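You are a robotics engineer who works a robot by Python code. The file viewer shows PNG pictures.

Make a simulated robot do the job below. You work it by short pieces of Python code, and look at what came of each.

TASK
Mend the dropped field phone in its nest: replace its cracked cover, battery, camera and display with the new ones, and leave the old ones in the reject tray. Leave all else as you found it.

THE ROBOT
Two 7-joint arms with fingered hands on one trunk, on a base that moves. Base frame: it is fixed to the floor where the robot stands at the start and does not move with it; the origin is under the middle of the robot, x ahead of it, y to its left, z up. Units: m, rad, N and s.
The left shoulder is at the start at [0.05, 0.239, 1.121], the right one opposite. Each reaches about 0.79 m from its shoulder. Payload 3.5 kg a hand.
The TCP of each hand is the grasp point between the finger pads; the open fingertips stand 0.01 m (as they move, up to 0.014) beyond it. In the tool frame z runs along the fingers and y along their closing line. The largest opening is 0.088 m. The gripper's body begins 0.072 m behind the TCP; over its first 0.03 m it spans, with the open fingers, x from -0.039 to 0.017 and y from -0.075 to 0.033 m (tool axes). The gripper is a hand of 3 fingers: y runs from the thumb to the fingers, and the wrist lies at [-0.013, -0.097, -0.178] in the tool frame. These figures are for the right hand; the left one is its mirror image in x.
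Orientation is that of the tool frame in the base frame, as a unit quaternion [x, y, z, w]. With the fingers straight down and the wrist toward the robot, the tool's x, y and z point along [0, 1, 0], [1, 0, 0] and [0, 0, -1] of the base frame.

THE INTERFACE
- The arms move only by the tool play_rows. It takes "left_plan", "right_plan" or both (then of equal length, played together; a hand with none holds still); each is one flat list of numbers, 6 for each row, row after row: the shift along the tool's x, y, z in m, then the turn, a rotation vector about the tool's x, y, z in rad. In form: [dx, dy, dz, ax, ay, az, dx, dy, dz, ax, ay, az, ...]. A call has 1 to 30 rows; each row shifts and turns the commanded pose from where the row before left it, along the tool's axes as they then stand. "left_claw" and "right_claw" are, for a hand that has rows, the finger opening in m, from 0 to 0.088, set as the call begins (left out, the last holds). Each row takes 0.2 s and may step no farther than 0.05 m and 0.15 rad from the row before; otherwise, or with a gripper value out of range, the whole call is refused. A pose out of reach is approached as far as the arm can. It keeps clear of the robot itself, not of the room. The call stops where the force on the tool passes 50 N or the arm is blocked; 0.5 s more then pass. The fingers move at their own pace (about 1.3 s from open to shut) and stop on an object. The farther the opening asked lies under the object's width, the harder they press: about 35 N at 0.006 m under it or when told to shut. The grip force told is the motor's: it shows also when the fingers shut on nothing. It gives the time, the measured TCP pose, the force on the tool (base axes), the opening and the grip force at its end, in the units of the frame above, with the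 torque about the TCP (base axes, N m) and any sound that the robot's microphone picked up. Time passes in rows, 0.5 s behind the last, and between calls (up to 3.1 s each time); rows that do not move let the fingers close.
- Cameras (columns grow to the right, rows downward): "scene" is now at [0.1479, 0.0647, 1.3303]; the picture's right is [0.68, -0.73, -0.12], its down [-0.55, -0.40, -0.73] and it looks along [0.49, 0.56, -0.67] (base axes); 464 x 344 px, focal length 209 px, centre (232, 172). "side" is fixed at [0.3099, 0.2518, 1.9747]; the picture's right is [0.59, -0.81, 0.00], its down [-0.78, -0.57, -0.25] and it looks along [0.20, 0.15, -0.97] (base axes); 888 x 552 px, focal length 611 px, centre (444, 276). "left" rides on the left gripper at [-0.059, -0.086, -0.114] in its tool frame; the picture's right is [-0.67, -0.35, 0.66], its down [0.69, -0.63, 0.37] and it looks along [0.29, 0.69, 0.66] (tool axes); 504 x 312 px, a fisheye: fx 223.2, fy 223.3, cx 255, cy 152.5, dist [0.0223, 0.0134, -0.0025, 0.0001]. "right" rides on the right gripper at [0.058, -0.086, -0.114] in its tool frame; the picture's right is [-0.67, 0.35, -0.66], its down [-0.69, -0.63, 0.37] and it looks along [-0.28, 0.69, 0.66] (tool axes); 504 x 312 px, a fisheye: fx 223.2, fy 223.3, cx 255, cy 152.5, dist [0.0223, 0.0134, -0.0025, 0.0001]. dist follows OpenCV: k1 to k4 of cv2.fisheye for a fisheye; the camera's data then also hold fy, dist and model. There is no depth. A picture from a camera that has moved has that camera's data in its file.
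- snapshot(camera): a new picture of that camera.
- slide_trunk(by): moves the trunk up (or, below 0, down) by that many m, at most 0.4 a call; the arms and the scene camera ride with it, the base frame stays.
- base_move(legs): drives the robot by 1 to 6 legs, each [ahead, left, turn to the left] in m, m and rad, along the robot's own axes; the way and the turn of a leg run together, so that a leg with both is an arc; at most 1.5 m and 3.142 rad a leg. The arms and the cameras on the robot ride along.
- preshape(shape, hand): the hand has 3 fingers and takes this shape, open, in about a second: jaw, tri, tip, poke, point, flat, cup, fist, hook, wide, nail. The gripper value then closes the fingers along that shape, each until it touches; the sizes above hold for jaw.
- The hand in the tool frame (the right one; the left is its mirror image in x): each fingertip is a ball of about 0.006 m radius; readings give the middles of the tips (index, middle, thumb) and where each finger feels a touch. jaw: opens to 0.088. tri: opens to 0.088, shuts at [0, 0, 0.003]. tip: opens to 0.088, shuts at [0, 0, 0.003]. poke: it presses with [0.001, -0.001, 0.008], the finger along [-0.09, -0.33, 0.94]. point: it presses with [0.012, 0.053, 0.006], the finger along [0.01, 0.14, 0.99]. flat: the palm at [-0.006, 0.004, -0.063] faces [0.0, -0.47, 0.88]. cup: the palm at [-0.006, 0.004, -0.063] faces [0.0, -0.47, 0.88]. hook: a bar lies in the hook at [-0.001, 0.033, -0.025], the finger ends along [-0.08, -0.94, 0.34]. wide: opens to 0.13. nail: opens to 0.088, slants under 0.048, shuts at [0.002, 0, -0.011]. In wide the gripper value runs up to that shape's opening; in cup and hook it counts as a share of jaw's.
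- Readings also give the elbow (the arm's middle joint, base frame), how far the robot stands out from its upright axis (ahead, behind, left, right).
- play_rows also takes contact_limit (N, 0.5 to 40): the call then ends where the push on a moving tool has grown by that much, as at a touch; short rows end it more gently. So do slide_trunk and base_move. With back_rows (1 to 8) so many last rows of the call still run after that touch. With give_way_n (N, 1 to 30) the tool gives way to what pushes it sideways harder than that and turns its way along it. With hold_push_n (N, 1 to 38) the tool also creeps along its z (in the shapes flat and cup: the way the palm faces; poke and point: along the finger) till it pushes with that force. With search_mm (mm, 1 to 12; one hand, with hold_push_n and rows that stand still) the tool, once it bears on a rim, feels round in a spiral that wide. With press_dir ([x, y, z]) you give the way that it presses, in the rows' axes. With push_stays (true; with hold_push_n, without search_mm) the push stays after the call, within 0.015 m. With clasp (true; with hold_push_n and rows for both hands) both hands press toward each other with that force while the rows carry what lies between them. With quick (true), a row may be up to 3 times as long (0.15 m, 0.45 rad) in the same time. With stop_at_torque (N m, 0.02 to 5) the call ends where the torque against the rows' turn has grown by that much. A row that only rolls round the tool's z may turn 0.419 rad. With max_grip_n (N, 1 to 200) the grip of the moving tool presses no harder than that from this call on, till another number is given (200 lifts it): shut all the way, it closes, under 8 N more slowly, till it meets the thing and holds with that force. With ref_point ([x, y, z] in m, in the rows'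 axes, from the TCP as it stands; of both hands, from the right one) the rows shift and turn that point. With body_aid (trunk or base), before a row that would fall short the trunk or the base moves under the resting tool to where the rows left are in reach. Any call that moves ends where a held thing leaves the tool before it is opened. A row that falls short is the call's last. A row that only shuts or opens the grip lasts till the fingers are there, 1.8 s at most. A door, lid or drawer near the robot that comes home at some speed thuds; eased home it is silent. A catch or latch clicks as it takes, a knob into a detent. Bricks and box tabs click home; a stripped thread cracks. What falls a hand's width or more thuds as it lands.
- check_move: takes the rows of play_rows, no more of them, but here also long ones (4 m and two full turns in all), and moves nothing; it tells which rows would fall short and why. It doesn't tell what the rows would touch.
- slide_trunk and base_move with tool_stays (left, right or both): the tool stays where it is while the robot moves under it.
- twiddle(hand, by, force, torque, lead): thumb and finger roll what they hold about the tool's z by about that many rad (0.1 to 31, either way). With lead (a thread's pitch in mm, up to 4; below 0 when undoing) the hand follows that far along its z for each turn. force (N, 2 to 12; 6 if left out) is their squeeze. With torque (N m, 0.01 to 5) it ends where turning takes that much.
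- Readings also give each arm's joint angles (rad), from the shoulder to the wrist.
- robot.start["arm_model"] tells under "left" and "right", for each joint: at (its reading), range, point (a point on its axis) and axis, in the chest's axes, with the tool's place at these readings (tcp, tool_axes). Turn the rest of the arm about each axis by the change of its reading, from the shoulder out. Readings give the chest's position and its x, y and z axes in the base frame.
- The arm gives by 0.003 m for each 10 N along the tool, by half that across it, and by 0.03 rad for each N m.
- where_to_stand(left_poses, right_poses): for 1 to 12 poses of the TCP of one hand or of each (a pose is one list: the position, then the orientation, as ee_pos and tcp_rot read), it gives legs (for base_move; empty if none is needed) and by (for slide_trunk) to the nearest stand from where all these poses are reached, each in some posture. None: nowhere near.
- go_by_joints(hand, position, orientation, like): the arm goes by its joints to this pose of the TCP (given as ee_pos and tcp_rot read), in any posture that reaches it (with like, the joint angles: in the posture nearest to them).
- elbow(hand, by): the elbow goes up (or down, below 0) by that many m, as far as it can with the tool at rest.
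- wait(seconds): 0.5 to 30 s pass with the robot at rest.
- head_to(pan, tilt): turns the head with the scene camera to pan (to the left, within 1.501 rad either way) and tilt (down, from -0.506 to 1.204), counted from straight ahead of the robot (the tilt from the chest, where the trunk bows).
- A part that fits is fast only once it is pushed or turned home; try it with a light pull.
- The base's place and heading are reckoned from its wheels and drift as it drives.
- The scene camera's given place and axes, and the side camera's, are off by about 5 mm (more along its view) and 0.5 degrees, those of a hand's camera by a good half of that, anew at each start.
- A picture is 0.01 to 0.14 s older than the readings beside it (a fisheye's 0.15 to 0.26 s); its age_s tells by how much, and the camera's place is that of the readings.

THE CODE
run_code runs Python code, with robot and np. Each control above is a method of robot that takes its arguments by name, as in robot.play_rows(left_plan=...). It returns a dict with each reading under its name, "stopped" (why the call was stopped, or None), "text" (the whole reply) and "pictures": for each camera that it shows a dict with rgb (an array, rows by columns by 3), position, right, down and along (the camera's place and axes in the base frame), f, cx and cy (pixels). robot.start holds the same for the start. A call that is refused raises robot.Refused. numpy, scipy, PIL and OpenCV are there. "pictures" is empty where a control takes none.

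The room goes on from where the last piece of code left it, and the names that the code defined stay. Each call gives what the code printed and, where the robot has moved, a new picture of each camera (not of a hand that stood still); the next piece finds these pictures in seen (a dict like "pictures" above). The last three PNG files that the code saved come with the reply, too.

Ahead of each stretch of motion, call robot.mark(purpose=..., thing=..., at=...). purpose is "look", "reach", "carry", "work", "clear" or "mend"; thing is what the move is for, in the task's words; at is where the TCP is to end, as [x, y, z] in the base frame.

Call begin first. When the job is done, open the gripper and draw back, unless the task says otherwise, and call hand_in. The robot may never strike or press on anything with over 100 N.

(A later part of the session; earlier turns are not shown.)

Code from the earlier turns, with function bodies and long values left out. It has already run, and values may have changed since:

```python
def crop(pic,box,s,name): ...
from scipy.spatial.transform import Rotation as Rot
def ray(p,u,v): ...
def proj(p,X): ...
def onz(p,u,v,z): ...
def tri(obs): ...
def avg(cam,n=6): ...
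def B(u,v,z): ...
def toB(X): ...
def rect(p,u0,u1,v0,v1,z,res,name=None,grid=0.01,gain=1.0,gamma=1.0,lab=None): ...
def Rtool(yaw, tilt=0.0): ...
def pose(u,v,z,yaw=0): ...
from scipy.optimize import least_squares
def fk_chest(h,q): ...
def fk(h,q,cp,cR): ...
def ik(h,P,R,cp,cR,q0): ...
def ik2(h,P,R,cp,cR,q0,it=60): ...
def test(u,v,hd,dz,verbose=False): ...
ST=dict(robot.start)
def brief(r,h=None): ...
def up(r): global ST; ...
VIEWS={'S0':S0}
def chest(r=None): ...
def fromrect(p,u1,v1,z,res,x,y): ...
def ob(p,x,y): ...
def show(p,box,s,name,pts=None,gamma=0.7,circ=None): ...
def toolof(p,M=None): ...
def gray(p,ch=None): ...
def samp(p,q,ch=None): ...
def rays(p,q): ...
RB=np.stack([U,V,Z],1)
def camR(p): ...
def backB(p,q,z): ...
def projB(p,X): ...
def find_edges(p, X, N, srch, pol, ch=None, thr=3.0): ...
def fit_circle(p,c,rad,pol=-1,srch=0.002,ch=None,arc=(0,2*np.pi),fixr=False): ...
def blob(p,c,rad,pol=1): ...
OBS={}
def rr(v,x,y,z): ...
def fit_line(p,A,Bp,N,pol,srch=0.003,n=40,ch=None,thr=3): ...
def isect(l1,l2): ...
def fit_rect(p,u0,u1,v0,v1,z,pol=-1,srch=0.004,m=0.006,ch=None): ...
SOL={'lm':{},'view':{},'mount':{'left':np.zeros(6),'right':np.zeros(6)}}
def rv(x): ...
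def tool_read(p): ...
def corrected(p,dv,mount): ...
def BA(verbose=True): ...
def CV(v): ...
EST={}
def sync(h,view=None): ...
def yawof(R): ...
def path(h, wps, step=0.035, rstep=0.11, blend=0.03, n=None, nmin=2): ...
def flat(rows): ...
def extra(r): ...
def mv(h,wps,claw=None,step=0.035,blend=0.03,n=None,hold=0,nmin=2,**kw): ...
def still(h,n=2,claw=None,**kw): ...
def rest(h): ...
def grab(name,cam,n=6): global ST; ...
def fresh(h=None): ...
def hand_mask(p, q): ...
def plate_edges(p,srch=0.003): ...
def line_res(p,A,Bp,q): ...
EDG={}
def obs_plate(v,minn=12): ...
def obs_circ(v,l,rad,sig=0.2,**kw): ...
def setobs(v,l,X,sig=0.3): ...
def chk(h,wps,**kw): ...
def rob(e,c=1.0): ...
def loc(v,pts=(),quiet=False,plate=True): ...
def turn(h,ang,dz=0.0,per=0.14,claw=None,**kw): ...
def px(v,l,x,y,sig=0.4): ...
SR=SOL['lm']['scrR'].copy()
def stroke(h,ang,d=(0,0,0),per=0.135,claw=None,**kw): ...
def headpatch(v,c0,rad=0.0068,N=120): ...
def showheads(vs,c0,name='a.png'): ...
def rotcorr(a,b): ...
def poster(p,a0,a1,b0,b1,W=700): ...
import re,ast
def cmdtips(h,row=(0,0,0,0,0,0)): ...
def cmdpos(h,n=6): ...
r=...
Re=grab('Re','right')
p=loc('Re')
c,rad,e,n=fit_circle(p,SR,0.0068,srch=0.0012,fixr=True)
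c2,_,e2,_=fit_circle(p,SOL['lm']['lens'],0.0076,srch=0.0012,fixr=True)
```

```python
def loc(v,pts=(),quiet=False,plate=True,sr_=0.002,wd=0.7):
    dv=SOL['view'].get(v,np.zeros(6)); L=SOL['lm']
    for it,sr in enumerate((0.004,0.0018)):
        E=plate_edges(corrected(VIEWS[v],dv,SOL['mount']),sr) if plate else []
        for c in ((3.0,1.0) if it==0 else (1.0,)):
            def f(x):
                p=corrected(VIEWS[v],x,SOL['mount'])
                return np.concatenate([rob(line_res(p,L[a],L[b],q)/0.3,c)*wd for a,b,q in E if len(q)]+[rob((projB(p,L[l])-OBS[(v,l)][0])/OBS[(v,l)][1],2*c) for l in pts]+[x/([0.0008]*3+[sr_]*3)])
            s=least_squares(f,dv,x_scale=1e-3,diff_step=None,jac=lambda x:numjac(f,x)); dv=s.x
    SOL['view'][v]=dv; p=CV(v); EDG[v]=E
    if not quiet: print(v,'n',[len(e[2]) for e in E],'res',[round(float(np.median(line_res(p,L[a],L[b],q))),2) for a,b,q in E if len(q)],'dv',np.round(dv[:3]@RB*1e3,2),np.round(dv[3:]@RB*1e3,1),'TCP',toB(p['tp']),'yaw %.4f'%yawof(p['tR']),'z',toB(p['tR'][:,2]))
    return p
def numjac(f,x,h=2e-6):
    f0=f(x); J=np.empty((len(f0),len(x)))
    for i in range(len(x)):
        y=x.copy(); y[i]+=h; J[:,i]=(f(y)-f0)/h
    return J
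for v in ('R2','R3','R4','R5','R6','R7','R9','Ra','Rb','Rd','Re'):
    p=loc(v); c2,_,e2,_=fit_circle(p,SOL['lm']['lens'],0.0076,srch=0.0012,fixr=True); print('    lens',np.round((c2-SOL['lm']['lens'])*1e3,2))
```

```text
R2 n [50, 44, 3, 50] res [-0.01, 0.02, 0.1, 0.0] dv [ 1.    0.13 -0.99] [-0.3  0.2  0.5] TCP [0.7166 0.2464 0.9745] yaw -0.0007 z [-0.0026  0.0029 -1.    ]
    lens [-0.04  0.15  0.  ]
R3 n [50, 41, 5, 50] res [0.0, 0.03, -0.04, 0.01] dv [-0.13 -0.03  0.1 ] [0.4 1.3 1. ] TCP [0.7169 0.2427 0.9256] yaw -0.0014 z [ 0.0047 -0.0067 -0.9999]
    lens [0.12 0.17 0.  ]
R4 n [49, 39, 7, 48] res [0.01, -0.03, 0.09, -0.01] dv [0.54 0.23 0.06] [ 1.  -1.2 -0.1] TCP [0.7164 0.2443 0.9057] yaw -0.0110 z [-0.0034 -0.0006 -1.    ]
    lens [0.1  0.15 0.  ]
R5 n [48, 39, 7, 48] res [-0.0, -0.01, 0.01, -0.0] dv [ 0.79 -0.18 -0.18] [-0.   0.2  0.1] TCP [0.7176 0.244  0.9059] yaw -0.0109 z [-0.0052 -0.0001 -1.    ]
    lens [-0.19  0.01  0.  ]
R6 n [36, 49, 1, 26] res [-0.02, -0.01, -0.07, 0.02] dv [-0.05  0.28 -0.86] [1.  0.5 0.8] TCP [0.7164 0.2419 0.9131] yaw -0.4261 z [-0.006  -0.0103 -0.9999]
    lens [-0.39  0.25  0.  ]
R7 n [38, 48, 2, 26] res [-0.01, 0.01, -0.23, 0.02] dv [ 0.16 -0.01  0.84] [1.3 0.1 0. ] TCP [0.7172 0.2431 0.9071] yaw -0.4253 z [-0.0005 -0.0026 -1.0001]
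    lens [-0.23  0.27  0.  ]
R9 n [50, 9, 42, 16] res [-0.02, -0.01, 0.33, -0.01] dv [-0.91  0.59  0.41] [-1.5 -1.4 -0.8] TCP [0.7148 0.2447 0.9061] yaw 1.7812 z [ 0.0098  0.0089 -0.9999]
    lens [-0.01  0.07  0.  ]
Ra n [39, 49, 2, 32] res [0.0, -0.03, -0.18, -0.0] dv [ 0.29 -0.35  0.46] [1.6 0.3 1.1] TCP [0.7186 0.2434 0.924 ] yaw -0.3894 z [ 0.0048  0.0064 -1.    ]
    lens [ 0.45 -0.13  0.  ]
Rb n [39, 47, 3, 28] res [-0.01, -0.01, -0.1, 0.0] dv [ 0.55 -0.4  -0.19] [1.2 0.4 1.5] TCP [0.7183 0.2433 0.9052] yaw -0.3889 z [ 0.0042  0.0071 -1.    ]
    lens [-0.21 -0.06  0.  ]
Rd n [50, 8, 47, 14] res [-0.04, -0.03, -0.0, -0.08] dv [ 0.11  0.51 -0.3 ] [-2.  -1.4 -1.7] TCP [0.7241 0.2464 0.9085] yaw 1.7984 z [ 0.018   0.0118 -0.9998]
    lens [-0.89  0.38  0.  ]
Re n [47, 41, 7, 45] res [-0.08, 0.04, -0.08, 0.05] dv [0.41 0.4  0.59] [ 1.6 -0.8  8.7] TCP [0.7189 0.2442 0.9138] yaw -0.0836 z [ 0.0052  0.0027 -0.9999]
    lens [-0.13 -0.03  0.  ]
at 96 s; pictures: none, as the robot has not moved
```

```python
robot.mark(purpose='work',thing='right thumb screw of the cover',at=list(RB@(SR+[0,0,0.002])))
EST['right']=(np.array([0.7189,0.2441,0.9138]),EST['right'][1])
r=mv('right',((SR[0],SR[1],0.9053),None),n=3,hold=1)
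r=still('right',5,claw=0.005,max_grip_n=24)
Rf=grab('Rf','right'); p=loc('Rf')
r=stroke('right',0.3,per=0.05,stop_at_torque=0.3)
r=fresh('right')
Rg=grab('Rg','right'); p2=loc('Rg')
show(p,(215,155,285,235),10,'a.png',pts=[RB@(SR+[0,0,k*0.002]) for k in range(3)],gamma=0.45)
show(p2,(215,155,285,235),10,'b.png',pts=[RB@(SR+[0,0,k*0.002]) for k in range(3)],gamma=0.45)
```

```text
t=96.8 stop=None
 right B=[0.7174 0.2413 0.9067] w=0.0286 gf=0.1 F=[ 0.8 -0.7  0. ] T=[0.02 0.01 0.04]
  > right_touch: [-, [-0.0092, 0.019, 0.01], -]
  > right joints allow a turn about the tool's z of: [1.222, -1.222]
t=98.9 stop=None
 right B=[0.7169 0.2425 0.9048] w=0.0064 gf=9.5 F=[-1.   1.8 -0.6] T=[ 0.    0.   -0.01]
  > left_mean force: [0.14, 0.05, -0.04]
  > right_mean force: [-0.32, -0.8, 0.09]
  > right_touch: [[0.0044, 0.0075, 0.0024], [-0.0039, 0.0054, 0.0042], [-0.0006, -0.0062, 0.0019]]
  > right joints allow a turn about the tool's z of: [1.222, -1.222]
  tips [[0.008, 0.0089, 0.0029], [-0.0079, 0.0077, 0.0032], [0.0002, -0.0098, 0.0022]]
Rf n [45, 41, 7, 43] res [0.03, -0.03, 0.06, -0.01] dv [ 0.24 -0.58 -0.3 ] [ 0.5 -1.1  0.1] TCP [0.7184 0.2421 0.9053] yaw -0.0903 z [ 0.0047  0.0009 -1.    ]
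t=100.8 stop=None
 right B=[0.7175 0.2404 0.9047] w=0.0077 gf=16.9 F=[-1.5 -3.7  0.5] T=[-0.05 -0.02 -0.04]
  > right_touch: [[0.0058, 0.0068, 0.0028], [-0.0035, 0.0036, 0.0069], [0.0027, -0.0061, 0.0025]]
  > right joints allow a turn about the tool's z of: [1.571, -1.047]
  tips [[0.0082, 0.0097, 0.0035], [-0.0073, 0.0065, 0.002], [0.0018, -0.0096, 0.0023]]
t=101.3 stop=None
 right B=[0.7175 0.2402 0.9047] w=0.0077 gf=15.6 F=[-1.  -3.7 -0.8] T=[-0.05 -0.01 -0.02]
  > left_mean force: [0.1, 0.09, -0.12]
  > right_mean force: [1.14, -3.74, 0.3]
  > right_touch: [[0.0054, 0.0071, 0.0031], [-0.0037, 0.0037, 0.0064], [0.0017, -0.0061, 0.0022]]
  tips [[0.0063, 0.0099, 0.003], [-0.0067, 0.0064, 0.002], [0.0018, -0.0096, 0.0023]]
Rg n [50, 36, 8, 50] res [-0.02, 0.03, -0.03, 0.02] dv [0.52 0.77 0.46] [1.5 0.3 1.1] TCP [0.7189 0.2413 0.9052] yaw 0.2090 z [ 0.0028  0.0067 -1.    ]
at 101 s; pictures: scene, right, side, a.png, b.png
```

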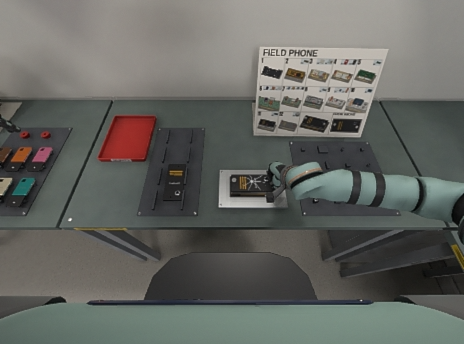

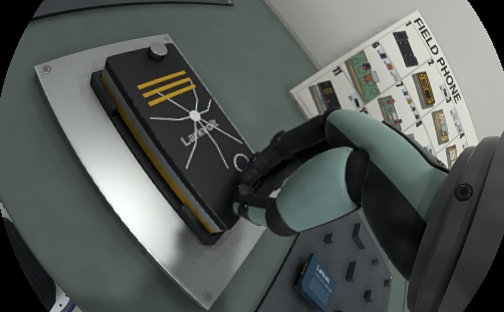

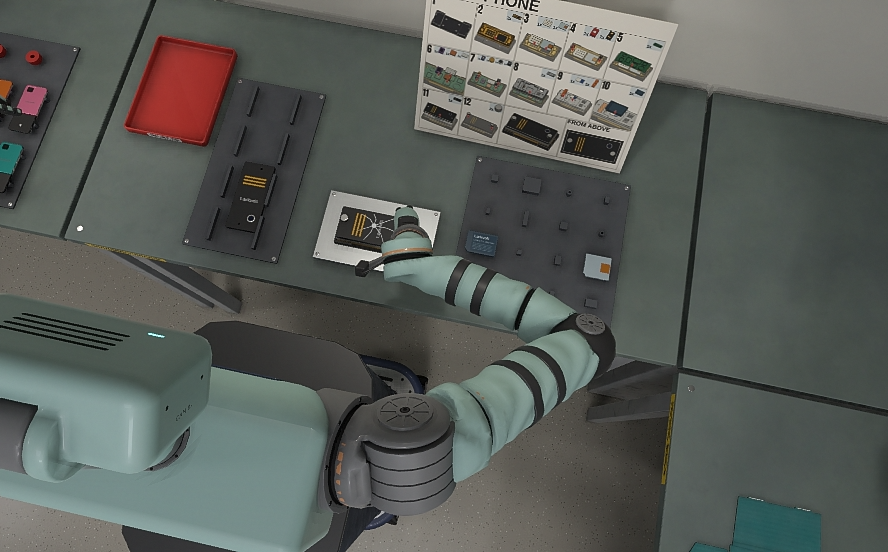

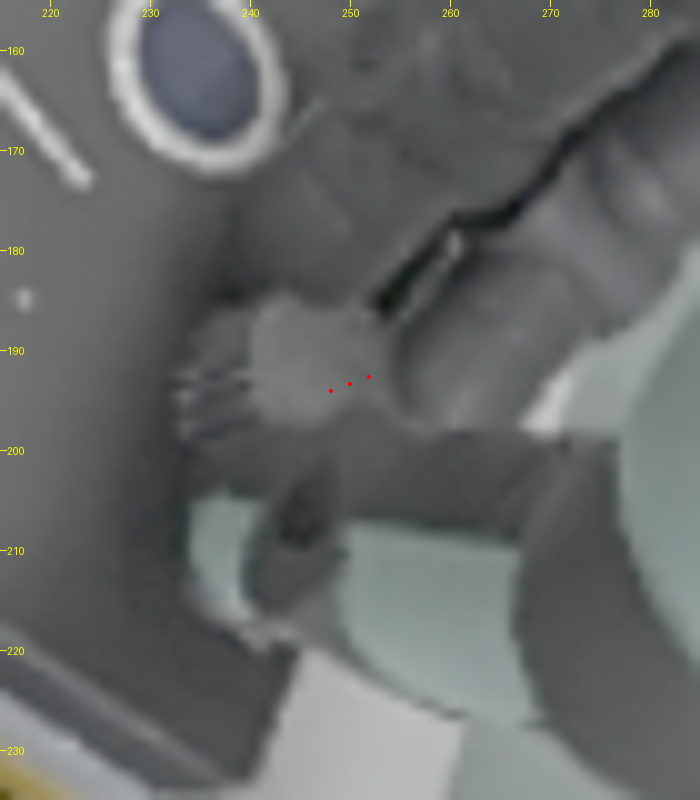

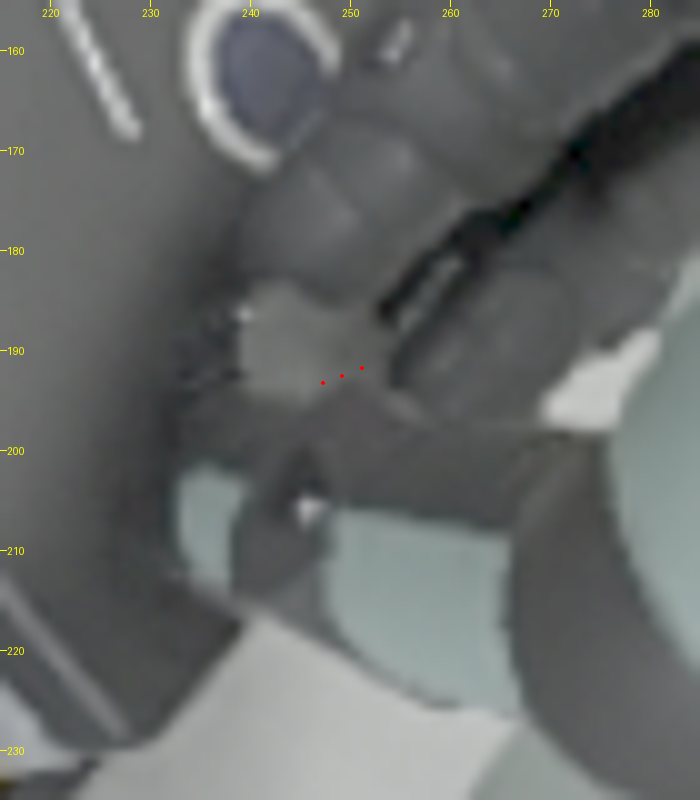

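```python
p0,R0_=EST['right']
r=mv('right',(p0+[0,0,0.004],None),n=4,hold=2,contact_limit=8); print(r['right_fingertips'])
Rh=grab('Rh','right'); p=loc('Rh')
lm=[RB@SOL['lm'][l] for l in ('e1','e2','lens','crack','scrL')]
show(p2,(150,100,290,260),7,'a.png',pts=[RB@(SR+[0,0,k*0.002]) for k in range(3)]+lm,gamma=0.45)
show(p,(150,100,290,260),7,'b.png',pts=[RB@(SR+[0,0,k*0.002]) for k in range(3)]+lm,gamma=0.45)
```

```text
t=103.0 stop=None
 right B=[0.7188 0.242  0.9076] w=0.0082 gf=19.1 F=[-1.6 -2.  -0.4] T=[-0.06 -0.01 -0.05]
  > left_mean force: [0.18, 0.17, 0.13]
  > right_mean force: [-0.71, -1.27, -0.48]
  > right_touch: [[0.0042, 0.0078, 0.0028], [-0.0043, 0.0045, 0.0058], [0.0005, -0.0058, 0.0018]]
  > right joints allow a turn about the tool's z of: [1.571, -1.047]
[[0.006, 0.011, 0.0025], [-0.0081, 0.0052, 0.0014], [0.0007, -0.0091, 0.0021]]
Rh n [50, 24, 8, 50] res [-0.05, 0.08, -0.11, 0.01] dv [ 0.43 -0.16  0.93] [0.5 1.7 0.6] TCP [0.7196 0.242  0.9089] yaw 0.2076 z [ 0.0014  0.0068 -1.    ]
at 103 s; pictures: scene, right, side, a.png, b.png
```

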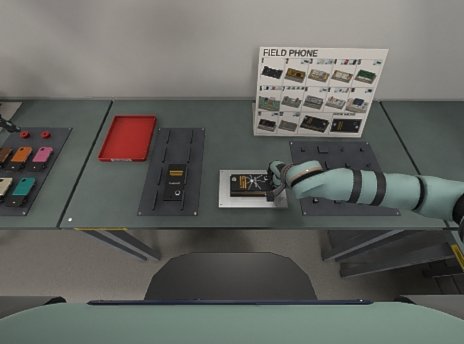

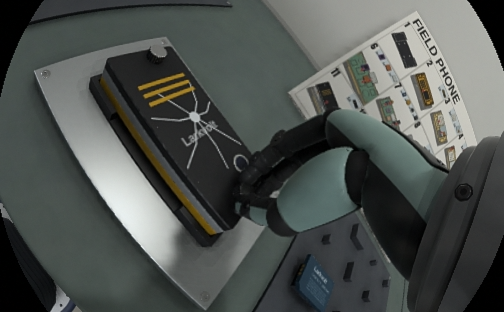

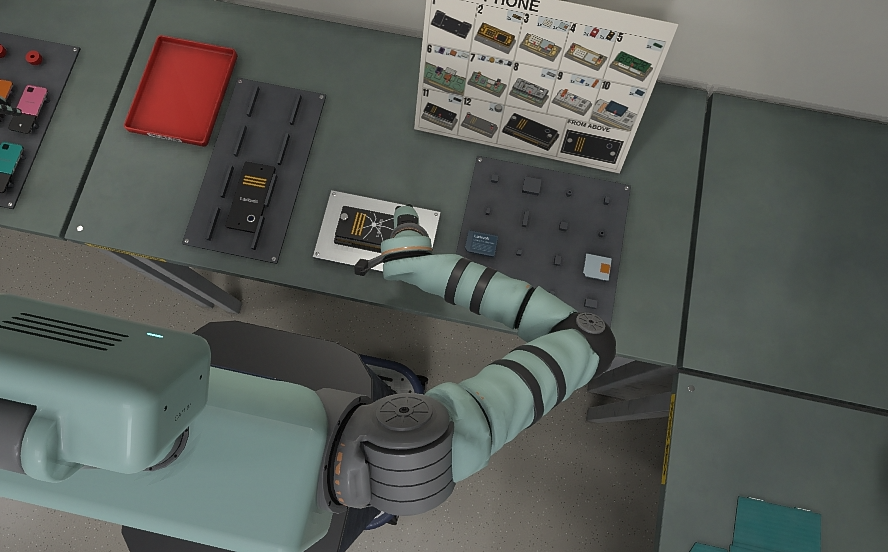

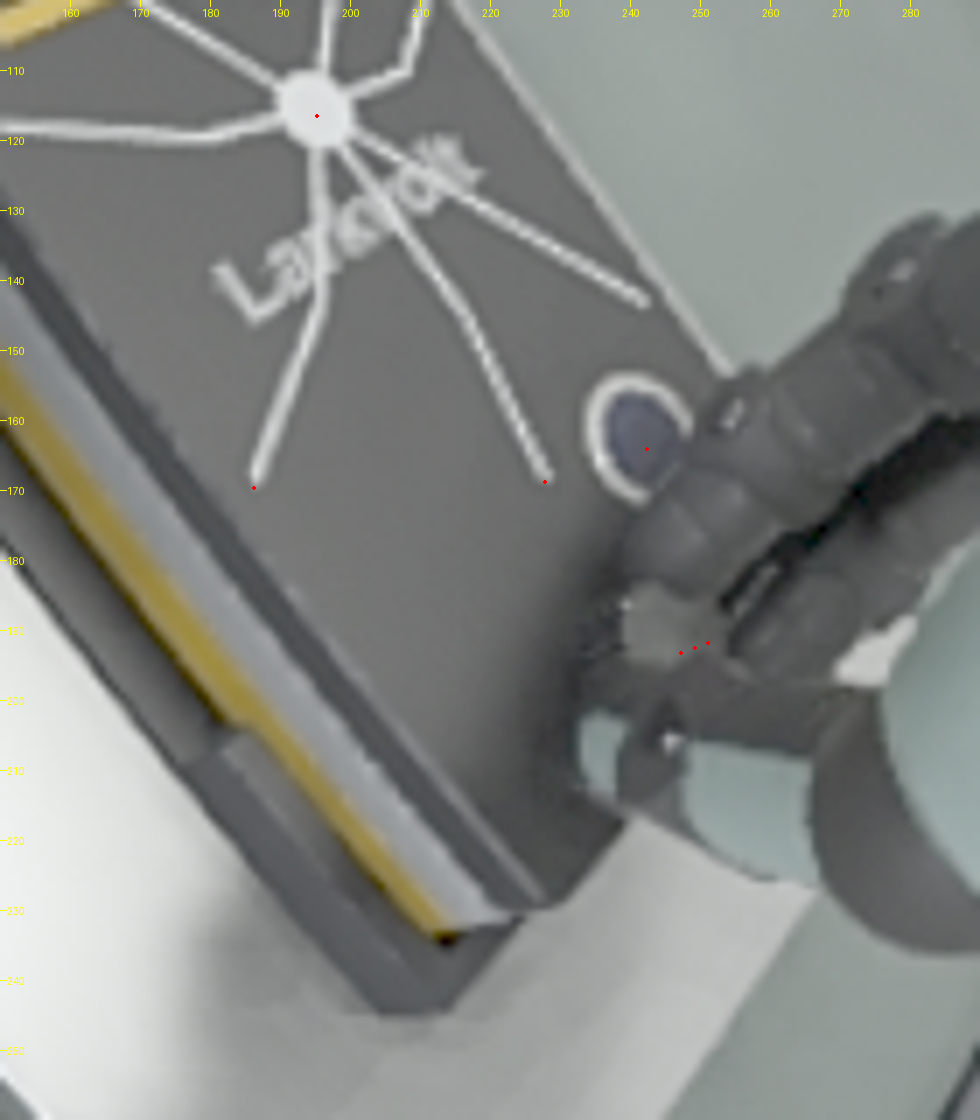

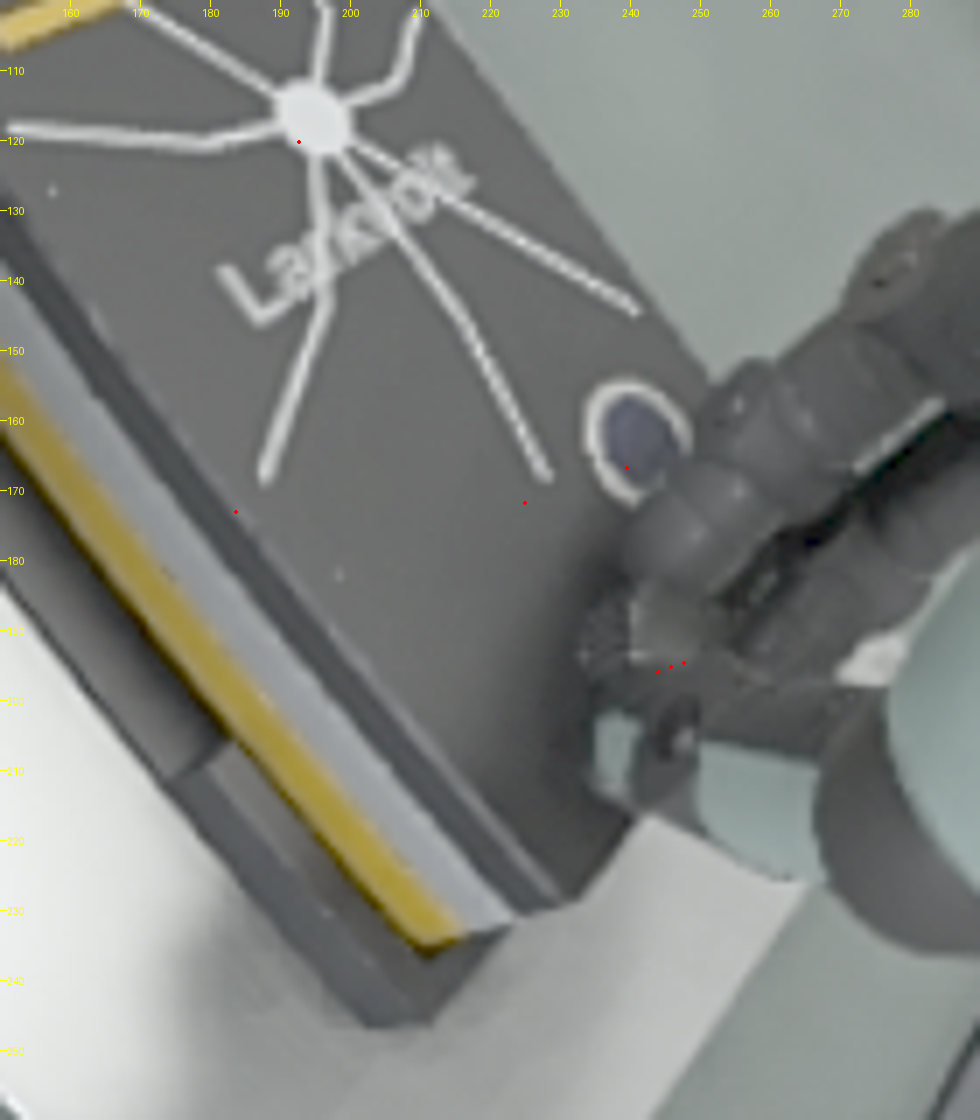

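```python
r=mv('right',(p0+[0,0.0005,-0.0003],None),n=4,hold=1,contact_limit=4); print(r['right_fingertips'])
r=stroke('right',0.45,per=0.05,stop_at_torque=0.3)
r=fresh('right')
Ri=grab('Ri','right'); p=loc('Ri')
show(p,(170,110,290,250),8,'b.png',pts=[RB@(SR+[0,0,k*0.002]) for k in range(3)]+lm,gamma=0.45)
```

```text
t=104.5 stop=None
 right B=[0.7195 0.2406 0.9055] w=0.0050 gf=4.8 F=[ 0.6 -3.6  2.1] T=[-0.02 -0.04 -0.01]
  > right_touch: [[0.0055, 0.0058, 0.0032], [-0.0037, 0.0033, 0.0025], [-0.0038, -0.0042, 0.0018]]
  > right joints allow a turn about the tool's z of: [1.571, -1.047]
[[0.0075, 0.0086, 0.0031], [-0.0067, 0.0055, 0.0015], [-0.006, -0.0068, 0.0016]]
t=107.0 stop=None
 right B=[0.7184 0.24   0.906 ] w=0.0061 gf=3.3 F=[ 2.1 -2.2  0.8] T=[-0.02  0.05  0.  ]
  > right_touch: [[0.0061, 0.0068, 0.004], [-0.0023, 0.0047, 0.0033], [0.0005, -0.0068, 0.0025]]
  > right joints allow a turn about the tool's z of: [1.92, -0.524]
  tips [[0.0067, 0.011, 0.0043], [-0.0079, 0.0057, 0.0031], [-0.0012, -0.0101, 0.0018]]
t=107.5 stop=None
 right B=[0.7183 0.2397 0.9058] w=0.0058 gf=5.9 F=[ 1.5 -3.4  2. ] T=[-0.01  0.01 -0.02]
  > left_mean force: [-0.2, 0.18, 0.3]
  > right_mean force: [2.63, -1.18, 1.17]
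  > right_touch: [[0.0061, 0.0073, 0.0042], [-0.0022, 0.0036, 0.0039], [0.0009, -0.0067, 0.0036]]
  tips [[0.0078, 0.0101, 0.0024], [-0.0067, 0.0059, 0.003], [-0.0012, -0.0101, 0.0018]]
Ri n [50, 11, 10, 45] res [-0.01, 0.44, -0.03, 0.06] dv [ 0.59  1.06 -0.52] [ 0.7  3.5 -0.8] TCP [0.7196 0.2418 0.9049] yaw 0.6569 z [ 0.0006  0.0004 -1.0001]
at 108 s; pictures: scene, right, side, b.png
```

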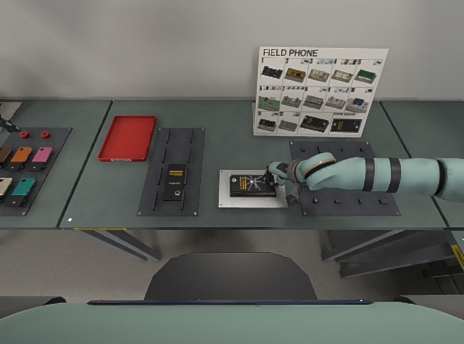

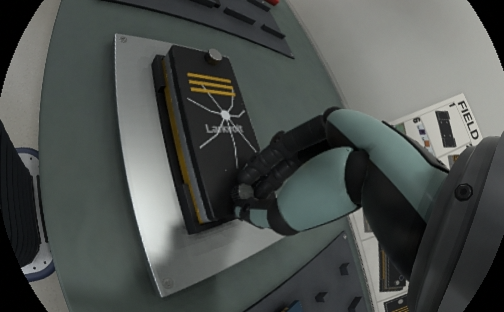

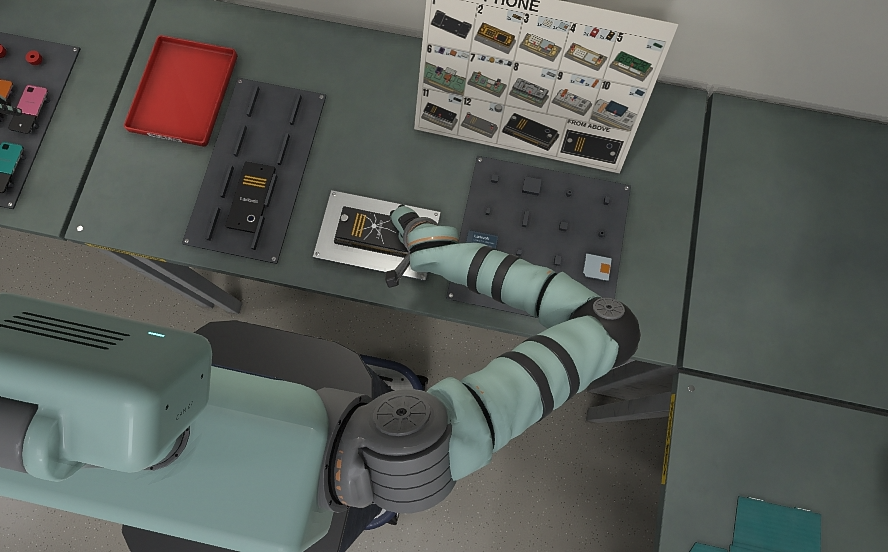

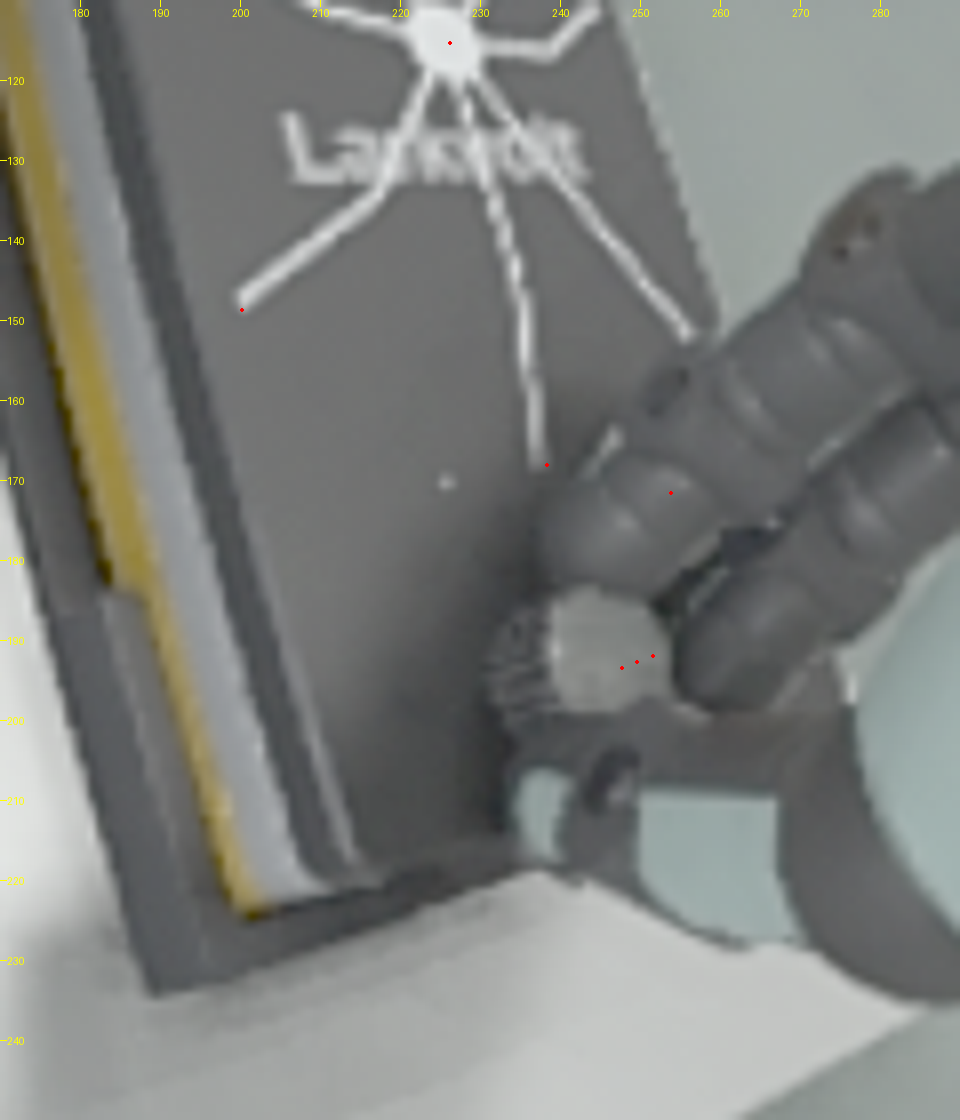

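```python
sync('left'); print(EST['left'][0],yawof(EST['left'][1]))
c=cmdpos('left'); print(c)
EST['left']=(c.mean(0),EST['left'][1])
wp=[((0.72,0.45,1.02),Rtool(-0.4)),((0.726,0.335,0.96),Rtool(-0.5))]
chk('left',wp,step=0.04)
chk('left',wp+[((0.726,0.33,0.905),None)],step=0.04)
```

```text
[0.6651 0.8253 1.1562] -0.011029248262880334
[[0.6623 0.8248 1.1586]
 [0.6629 0.8256 1.1577]
 [0.6633 0.825  1.1586]]
every row is in reach
left fingertips at the last pose, as now bent (base frame): [[0.575, 0.595, 0.958], [0.577, 0.609, 0.957], [0.477, 0.608, 0.959]]
every row is in reach
left fingertips at the last pose, as now bent (base frame): [[0.577, 0.591, 0.903], [0.579, 0.605, 0.902], [0.478, 0.603, 0.904]]
at 108 s; pictures: scene, side
```

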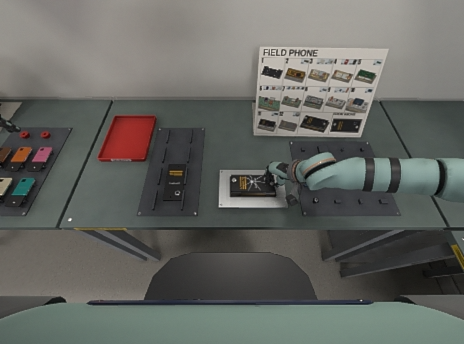

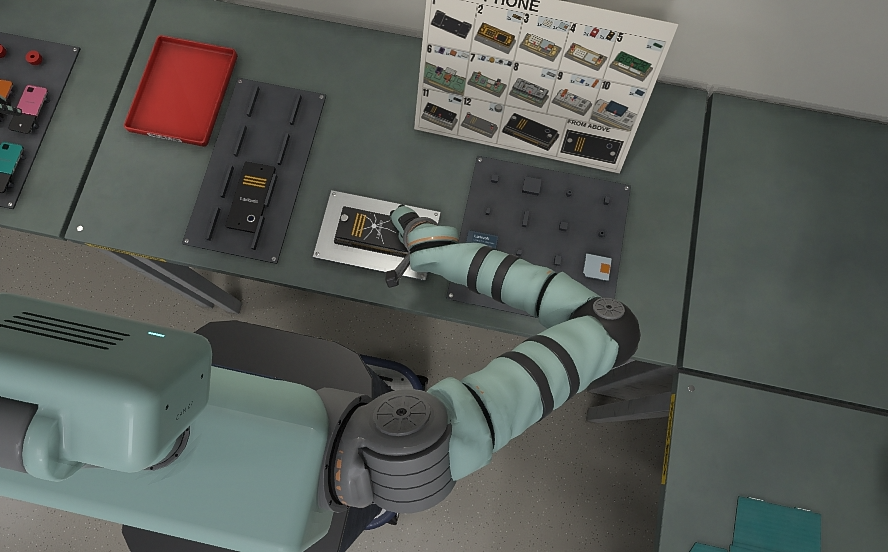

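```python
PP={'left':np.array([-0.012,0.053,0.006]),'right':np.array([0.012,0.053,0.006])}
def tcp_for(h,tipB,R,off=None): return np.array(tipB,float)-toB(R@(PP[h] if off is None else off))
def mv2(wl,wr,cl=None,cr=None,step=0.035,hold=2,n=None,blend=0.03,**kw):
    if not isinstance(wl,list): wl=[wl]
    if not isinstance(wr,list): wr=[wr]
    a,ea=path('left',wl,step=step,blend=blend); b,eb=path('right',wr,step=step,blend=blend); n=n or max(len(a),len(b))
    a,ea=path('left',wl,step=step,blend=blend,n=n); b,eb=path('right',wr,step=step,blend=blend,n=n)
    z=np.zeros((hold,6)); args=dict(left_plan=flat(np.vstack([a,z])),right_plan=flat(np.vstack([b,z])))
    if cl is not None: args['left_claw']=cl
    if cr is not None: args['right_claw']=cr
    if kw.pop('check',False): print(robot.check_move(left_plan=args['left_plan'],right_plan=args['right_plan'])['text']); return
    r=up(robot.play_rows(**args,**kw)); brief(r); extra(r)
    if r['stopped']: sync('left'); sync('right')
    else: EST['left']=ea; EST['right']=eb
    return r
RL=Rtool(-1.45)
tl=tcp_for('left',(0.724,0.298,0.945),RL); print(tl)
wl=[((0.73,0.50,1.03),Rtool(-1.0)),(tl,RL)]
wr=[((SR[0],SR[1],0.910),Rtool(0.2))]
mv2(wl,wr,step=0.04,check=True)
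robot.mark(purpose='reach',thing='field phone, to hold it down in its nest',at=list(RB@tcp_for('left',(0.724,0.298,0.896),RL)))
r=up(robot.preshape(shape='point',hand='left')); print(r['left_fingertips'])
r=still('right',1,claw=0.026)
r=mv2(wl,wr,step=0.04)
La=grab('La','left'); Rj=grab('Rj','right'); loc('Rj'); p=CV('La')
show(p,(120,60,480,312),4,'a.png',circ=[(p['tp']+p['tR']@t,0.006) for t in La['tips']],pts=[RB@SOL['lm'][l] for l in SOL['lm']],gamma=0.55)
```

```text
[0.7295 0.3521 0.951 ]
every row is in reach
left fingertips at the last pose, as now bent (base frame): [[0.543, 0.577, 0.949], [0.556, 0.583, 0.948], [0.496, 0.664, 0.95]]
right fingertips at the last pose, as now bent (base frame): [[0.559, 0.528, 0.908], [0.565, 0.514, 0.908], [0.548, 0.509, 0.909]]
[[-0.0119, 0.0565, -0.0014], [0.0084, -0.0058, -0.0427], [-0.0172, 0.028, -0.0228]]
t=110.6 stop=None
 right B=[0.7181 0.2421 0.9047] w=0.0289 gf=0.0 F=[-0.1  0.3 -0.3] T=[ 0.02  0.01 -0.02]
  > left_mean force: [-0.08, -0.22, 0.01]
  > right_mean force: [1.31, -0.51, 0.58]
  > right joints allow a turn about the tool's z of: [1.92, -0.524]
  tips [[0.007, 0.021, 0.0028], [-0.0079, 0.0187, 0.003], [0.0004, -0.0198, 0.0019]]
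t=115.5 stop=None
 left B=[0.7296 0.3506 0.9512] w=0.0000 gf=0.0 F=[-0.1  0.6  0. ] T=[ 0.01  0.01 -0.01]
 right B=[0.7181 0.2422 0.9109] w=0.0279 gf=0.1 F=[ 1.3 -0.  -0.3] T=[-0.01  0.01 -0.02]
  > left_mean force: [0.13, 0.02, 0.08]
  > right_mean force: [0.02, 0.15, 0.38]
  > left joints allow a turn about the tool's z of: [3.665, -1.571]
  > right joints allow a turn about the tool's z of: [1.396, -1.047]
Rj n [50, 36, 9, 50] res [0.02, -0.05, 0.12, -0.05] dv [0.79 0.39 0.36] [ 0.3 -1.7 -0.5] TCP [0.7196 0.2427 0.9112] yaw 0.2070 z [ 0.0039  0.0036 -0.9999]
at 116 s; pictures: scene, right, left, side, a.png
```

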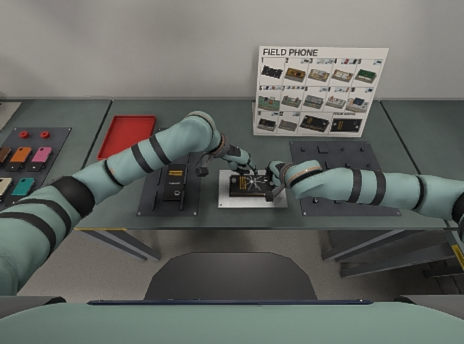

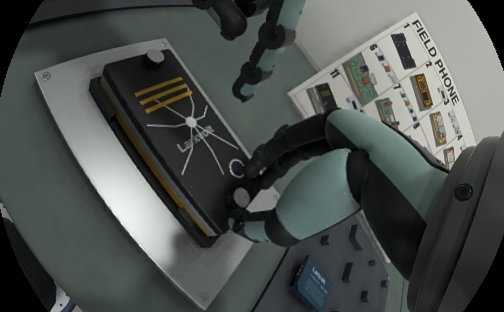

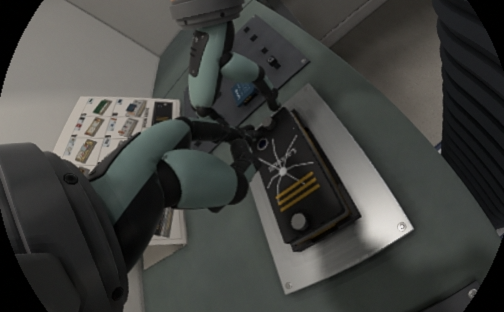

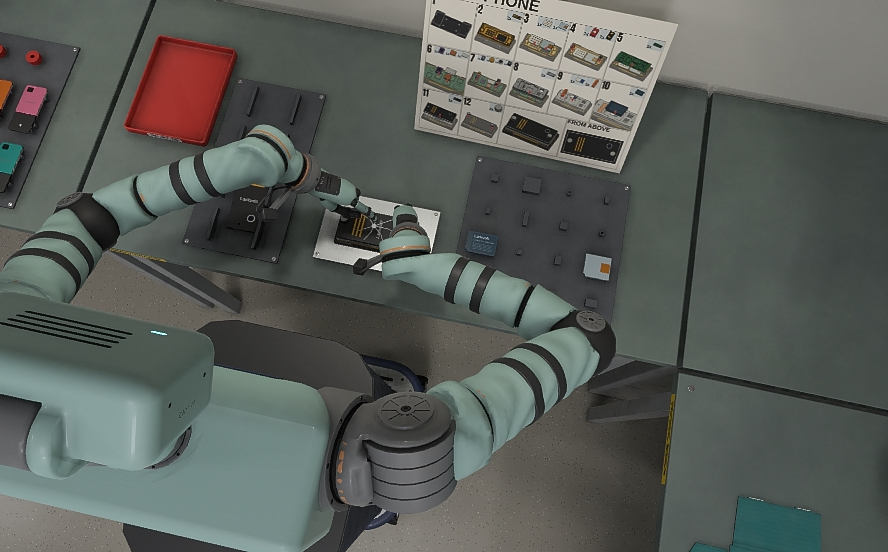

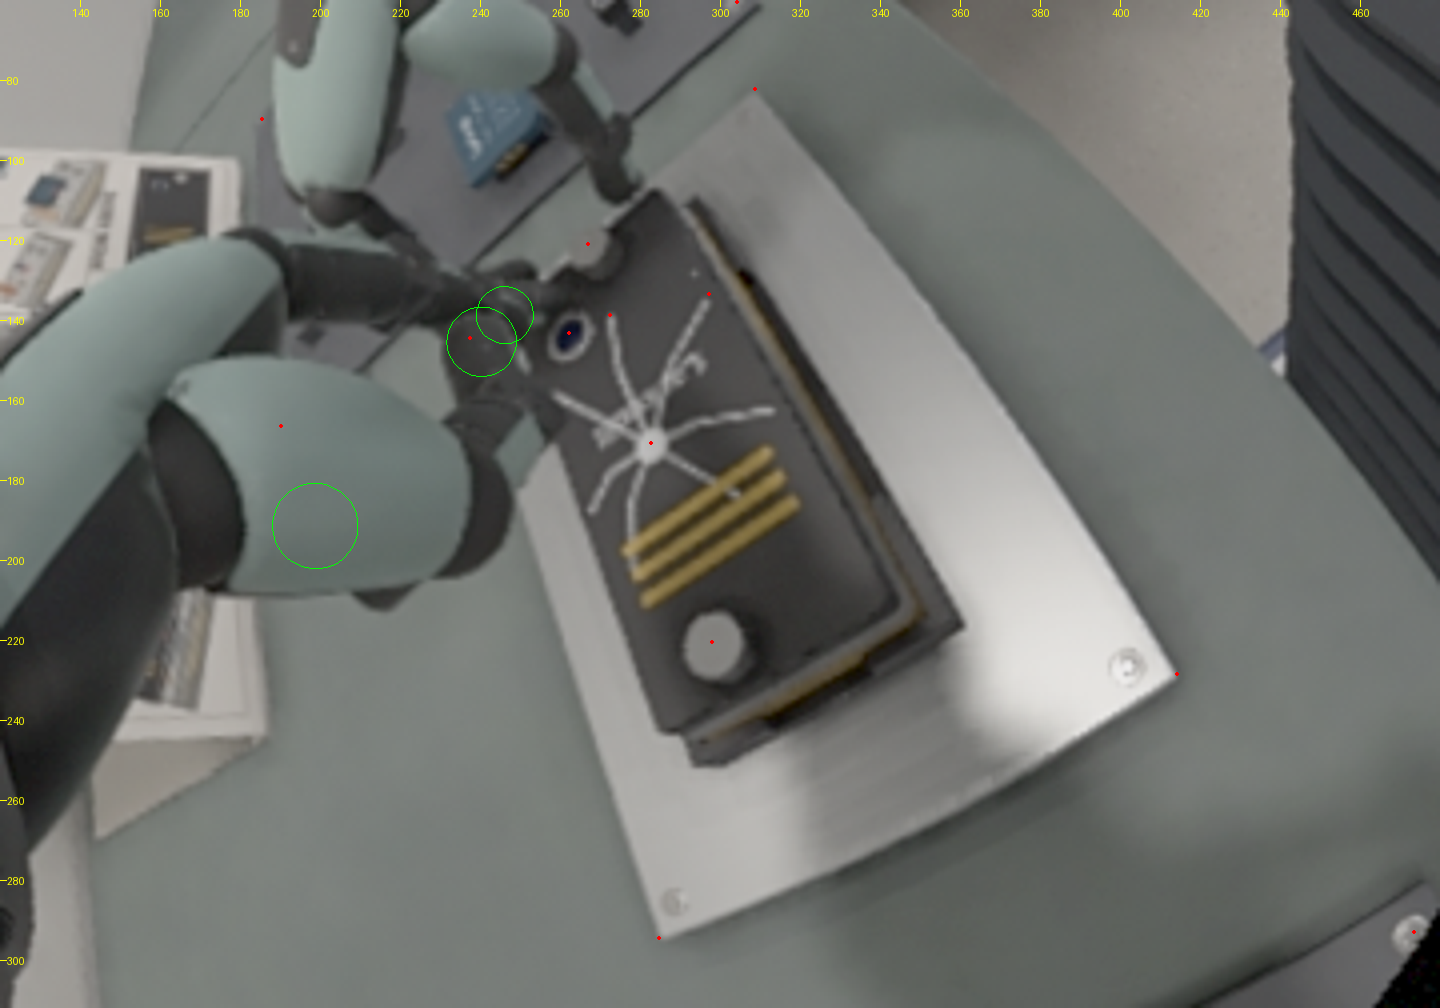

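```python
loc('La'); obs_plate('La')
robot.mark(purpose='work',thing='field phone, to hold it down in its nest',at=list(RB@tcp_for('left',(0.724,0.298,0.896),RL)))
r=mv('left',(tcp_for('left',(0.724,0.298,0.900),RL),None),n=4,hold=0)
r=still('left',6,hold_push_n=14,push_stays=True)
Rk=grab('Rk','right'); p=loc('Rk')
c,rad,e,n=fit_circle(p,SR,0.0068,srch=0.0018,fixr=True); print(c,e); c2,_,e2,_=fit_circle(p,SOL['lm']['scrL'],0.0068,srch=0.0018,fixr=True); print(c2-SOL['lm']['scrL'])
show(p,(120,40,300,260),5,'a.png',pts=[RB@(SR+[0,0,k*0.002]) for k in range(3)]+lm,gamma=0.45)
```

```text
La n [50, 2, 34, 46] res [0.01, -0.85, 0.04, -0.01] dv [-0.47 -0.6  -0.17] [ 0.4  0.6 -1.1] TCP [0.7293 0.3499 0.9512] yaw -1.4466 z [ 0.0005  0.0038 -1.    ]
t=116.7 stop=None
 left B=[0.7315 0.3511 0.906 ] w=0.0000 gf=0.0 F=[-0.3 -0.3 -0.2] T=[ 0.01 -0.02 -0.01]
  > left joints allow a turn about the tool's z of: [3.316, -1.571]
t=118.2 stop=None
 left B=[0.7301 0.3514 0.8972] w=0.0000 gf=0.2 F=[-0.6  4.7 13.2] T=[-0.72  0.1  -0.09]
  > left_mean force: [-1.04, 2.83, 7.96]
  > left_still pressing with: 14
  > left_touch: [[-0.014, 0.0563, 0.0029], -, -]
  > right_mean force: [-0.09, 0.17, -0.24]
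  > left joints allow a turn about the tool's z of: [1.745, -1.571]
  tips [[-0.0118, 0.0543, -0.0008], [0.0079, -0.0062, -0.0478], [-0.0153, 0.026, -0.0219]]
Rk n [50, 25, 9, 44] res [0.01, -0.09, 0.09, -0.01] dv [-0.29  0.38  0.52] [-0.3 -0.2  0.7] TCP [0.7192 0.2437 0.9118] yaw 0.2073 z [ 0.0045  0.0021 -1.    ]
[0.7182 0.243  0.9038] 0.11470131190410197
[0.0002 0.     0.    ]
at 118 s; pictures: scene, left, side, a.png
```

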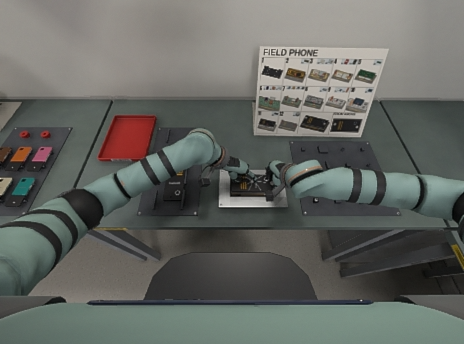

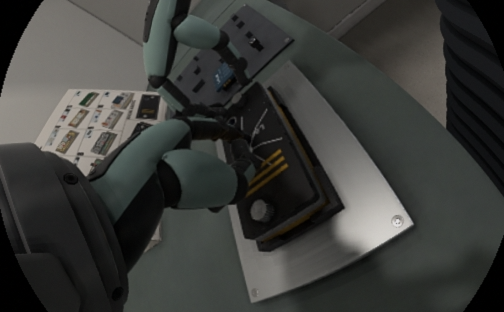

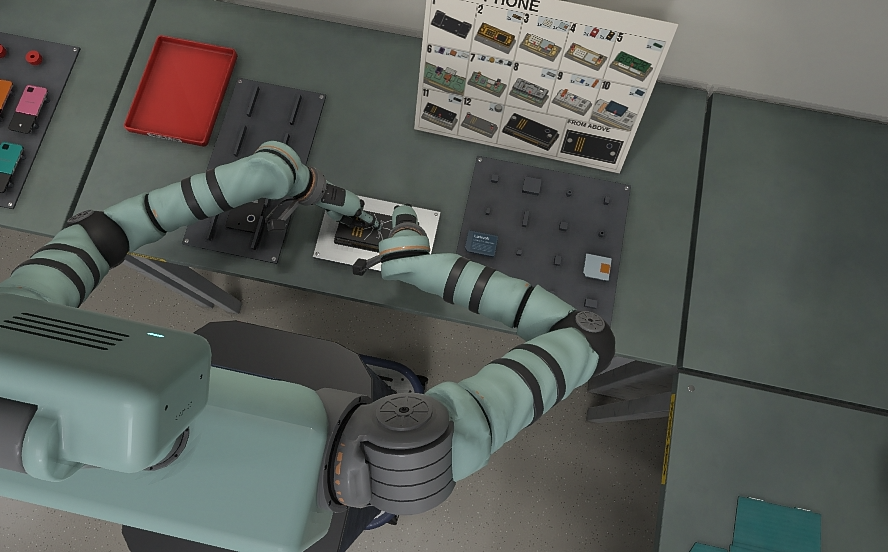

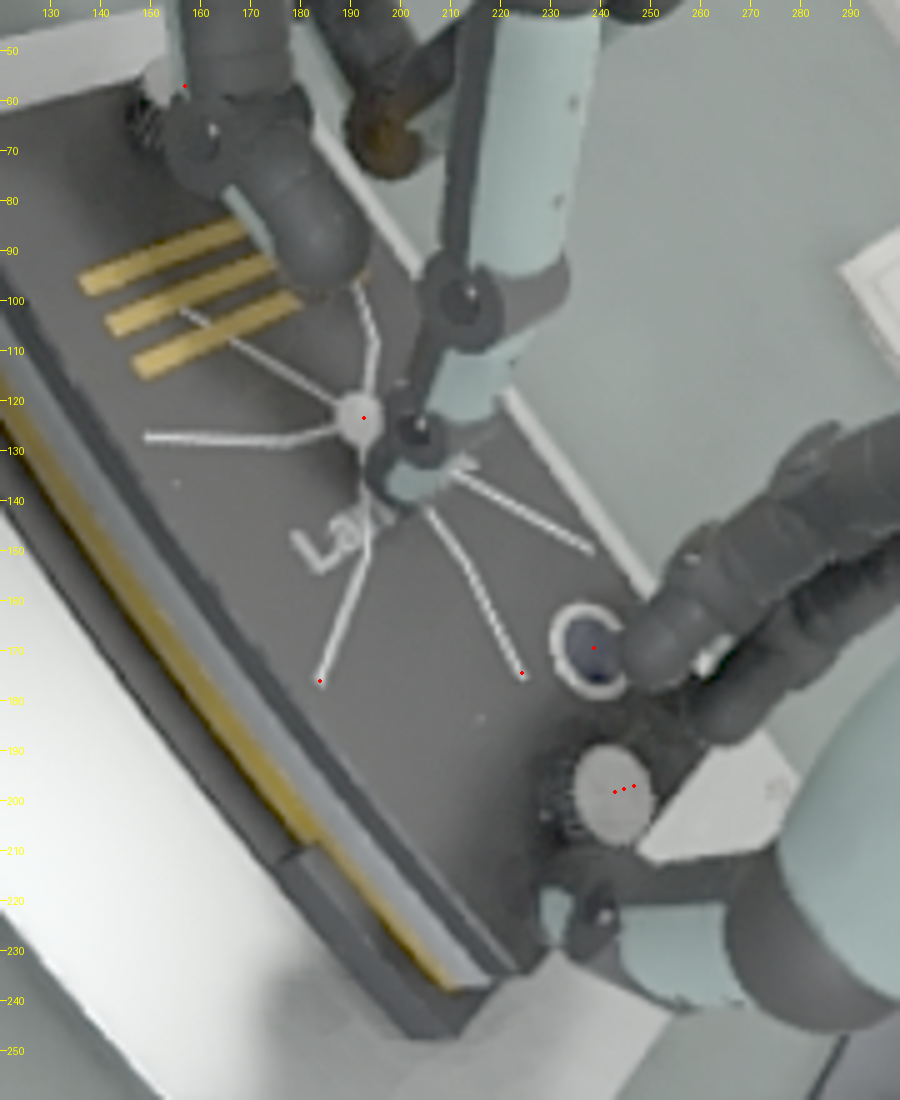

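```python
robot.mark(purpose='work',thing='right thumb screw of the cover',at=list(RB@(SR+[0,0,0.008])))
EST['right']=(np.array([0.7192,0.2435,0.9115]),EST['right'][1])
r=mv('right',((0.7182,0.2432,0.9052),None),n=2,hold=1)
r=still('right',4,claw=0.004,max_grip_n=24)
p0=EST['right'][0].copy()
r=mv('right',(p0+[0,0,0.006],None),n=6,hold=2,contact_limit=8); print(r['right_fingertips']); brief(r,'left')
Rl=grab('Rl','right'); p=loc('Rl'); Lb=grab('Lb','left')
show(p,(170,110,290,250),8,'a.png',pts=[RB@(SR+[0,0,k*0.002]) for k in range(3)]+lm,gamma=0.45)
show(CV('Lb'),(190,50,310,160),8,'b.png',gamma=0.45)
```

```text
t=119.8 stop=None
 right B=[0.7181 0.242  0.9057] w=0.0279 gf=0.0 F=[-0.1 -0.3 -0.4] T=[ 0.01 -0.   -0.05]
  > left_still pressing with: 14
  > left_touch: [[-0.0138, 0.0565, 0.004], -, -]
  > right joints allow a turn about the tool's z of: [1.571, -1.047]
t=122.1 stop=None
 right B=[0.7168 0.243  0.9082] w=0.0050 gf=10.3 F=[-3.1  0.7  7.4] T=[0.05 0.04 0.09]
  > left_mean force: [-0.8, 2.84, 12.99]
  > left_still pressing with: 14
  > left_touch: [[-0.0131, 0.0543, 0.0043], -, -]
  > right_mean force: [-1.85, -0.6, 2.31]
  > right_touch: [[0.0037, 0.0058, 0.0069], -, [-0.003, -0.0029, 0.0043]]
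  > right joints allow a turn about the tool's z of: [1.571, -1.047]
  tips [[0.007, 0.0069, 0.0028], [-0.008, 0.0003, -0.001], [0.0002, -0.0031, 0.0008]]
t=124.2 stop=None
 right B=[0.7167 0.2422 0.9112] w=0.0051 gf=9.6 F=[-1.2 -0.5 -1.8] T=[0.01 0.02 0.02]
  > left_mean force: [-0.82, 2.84, 15.25]
  > left_still pressing with: 14
  > left_touch: [[-0.0133, 0.0555, 0.0044], -, -]
  > right_mean force: [-0.99, -1.22, -1.94]
  > right_touch: [[0.0028, 0.0068, 0.0079], -, [-0.0021, -0.0042, 0.0058]]
  > right joints allow a turn about the tool's z of: [1.571, -1.047]
[[0.007, 0.0069, 0.0028], [-0.0081, 0.0015, 0.0002], [0.0007, -0.0028, -0.0004]]
t=124.2 stop=None
 left B=[0.73   0.3488 0.897 ] w=0.0000 gf=0.0 F=[ 1.3  1.4 13.8] T=[-0.79  0.06  0.  ]
Rl n [50, 20, 8, 45] res [-0.01, -0.09, 0.05, -0.03] dv [ 0.11  0.51 -0.19] [-0.5 -0.9  0.5] TCP [0.7172 0.2426 0.9105] yaw 0.2065 z [ 0.0033  0.0008 -1.    ]
at 124 s; pictures: scene, right, side, a.png, b.png
```

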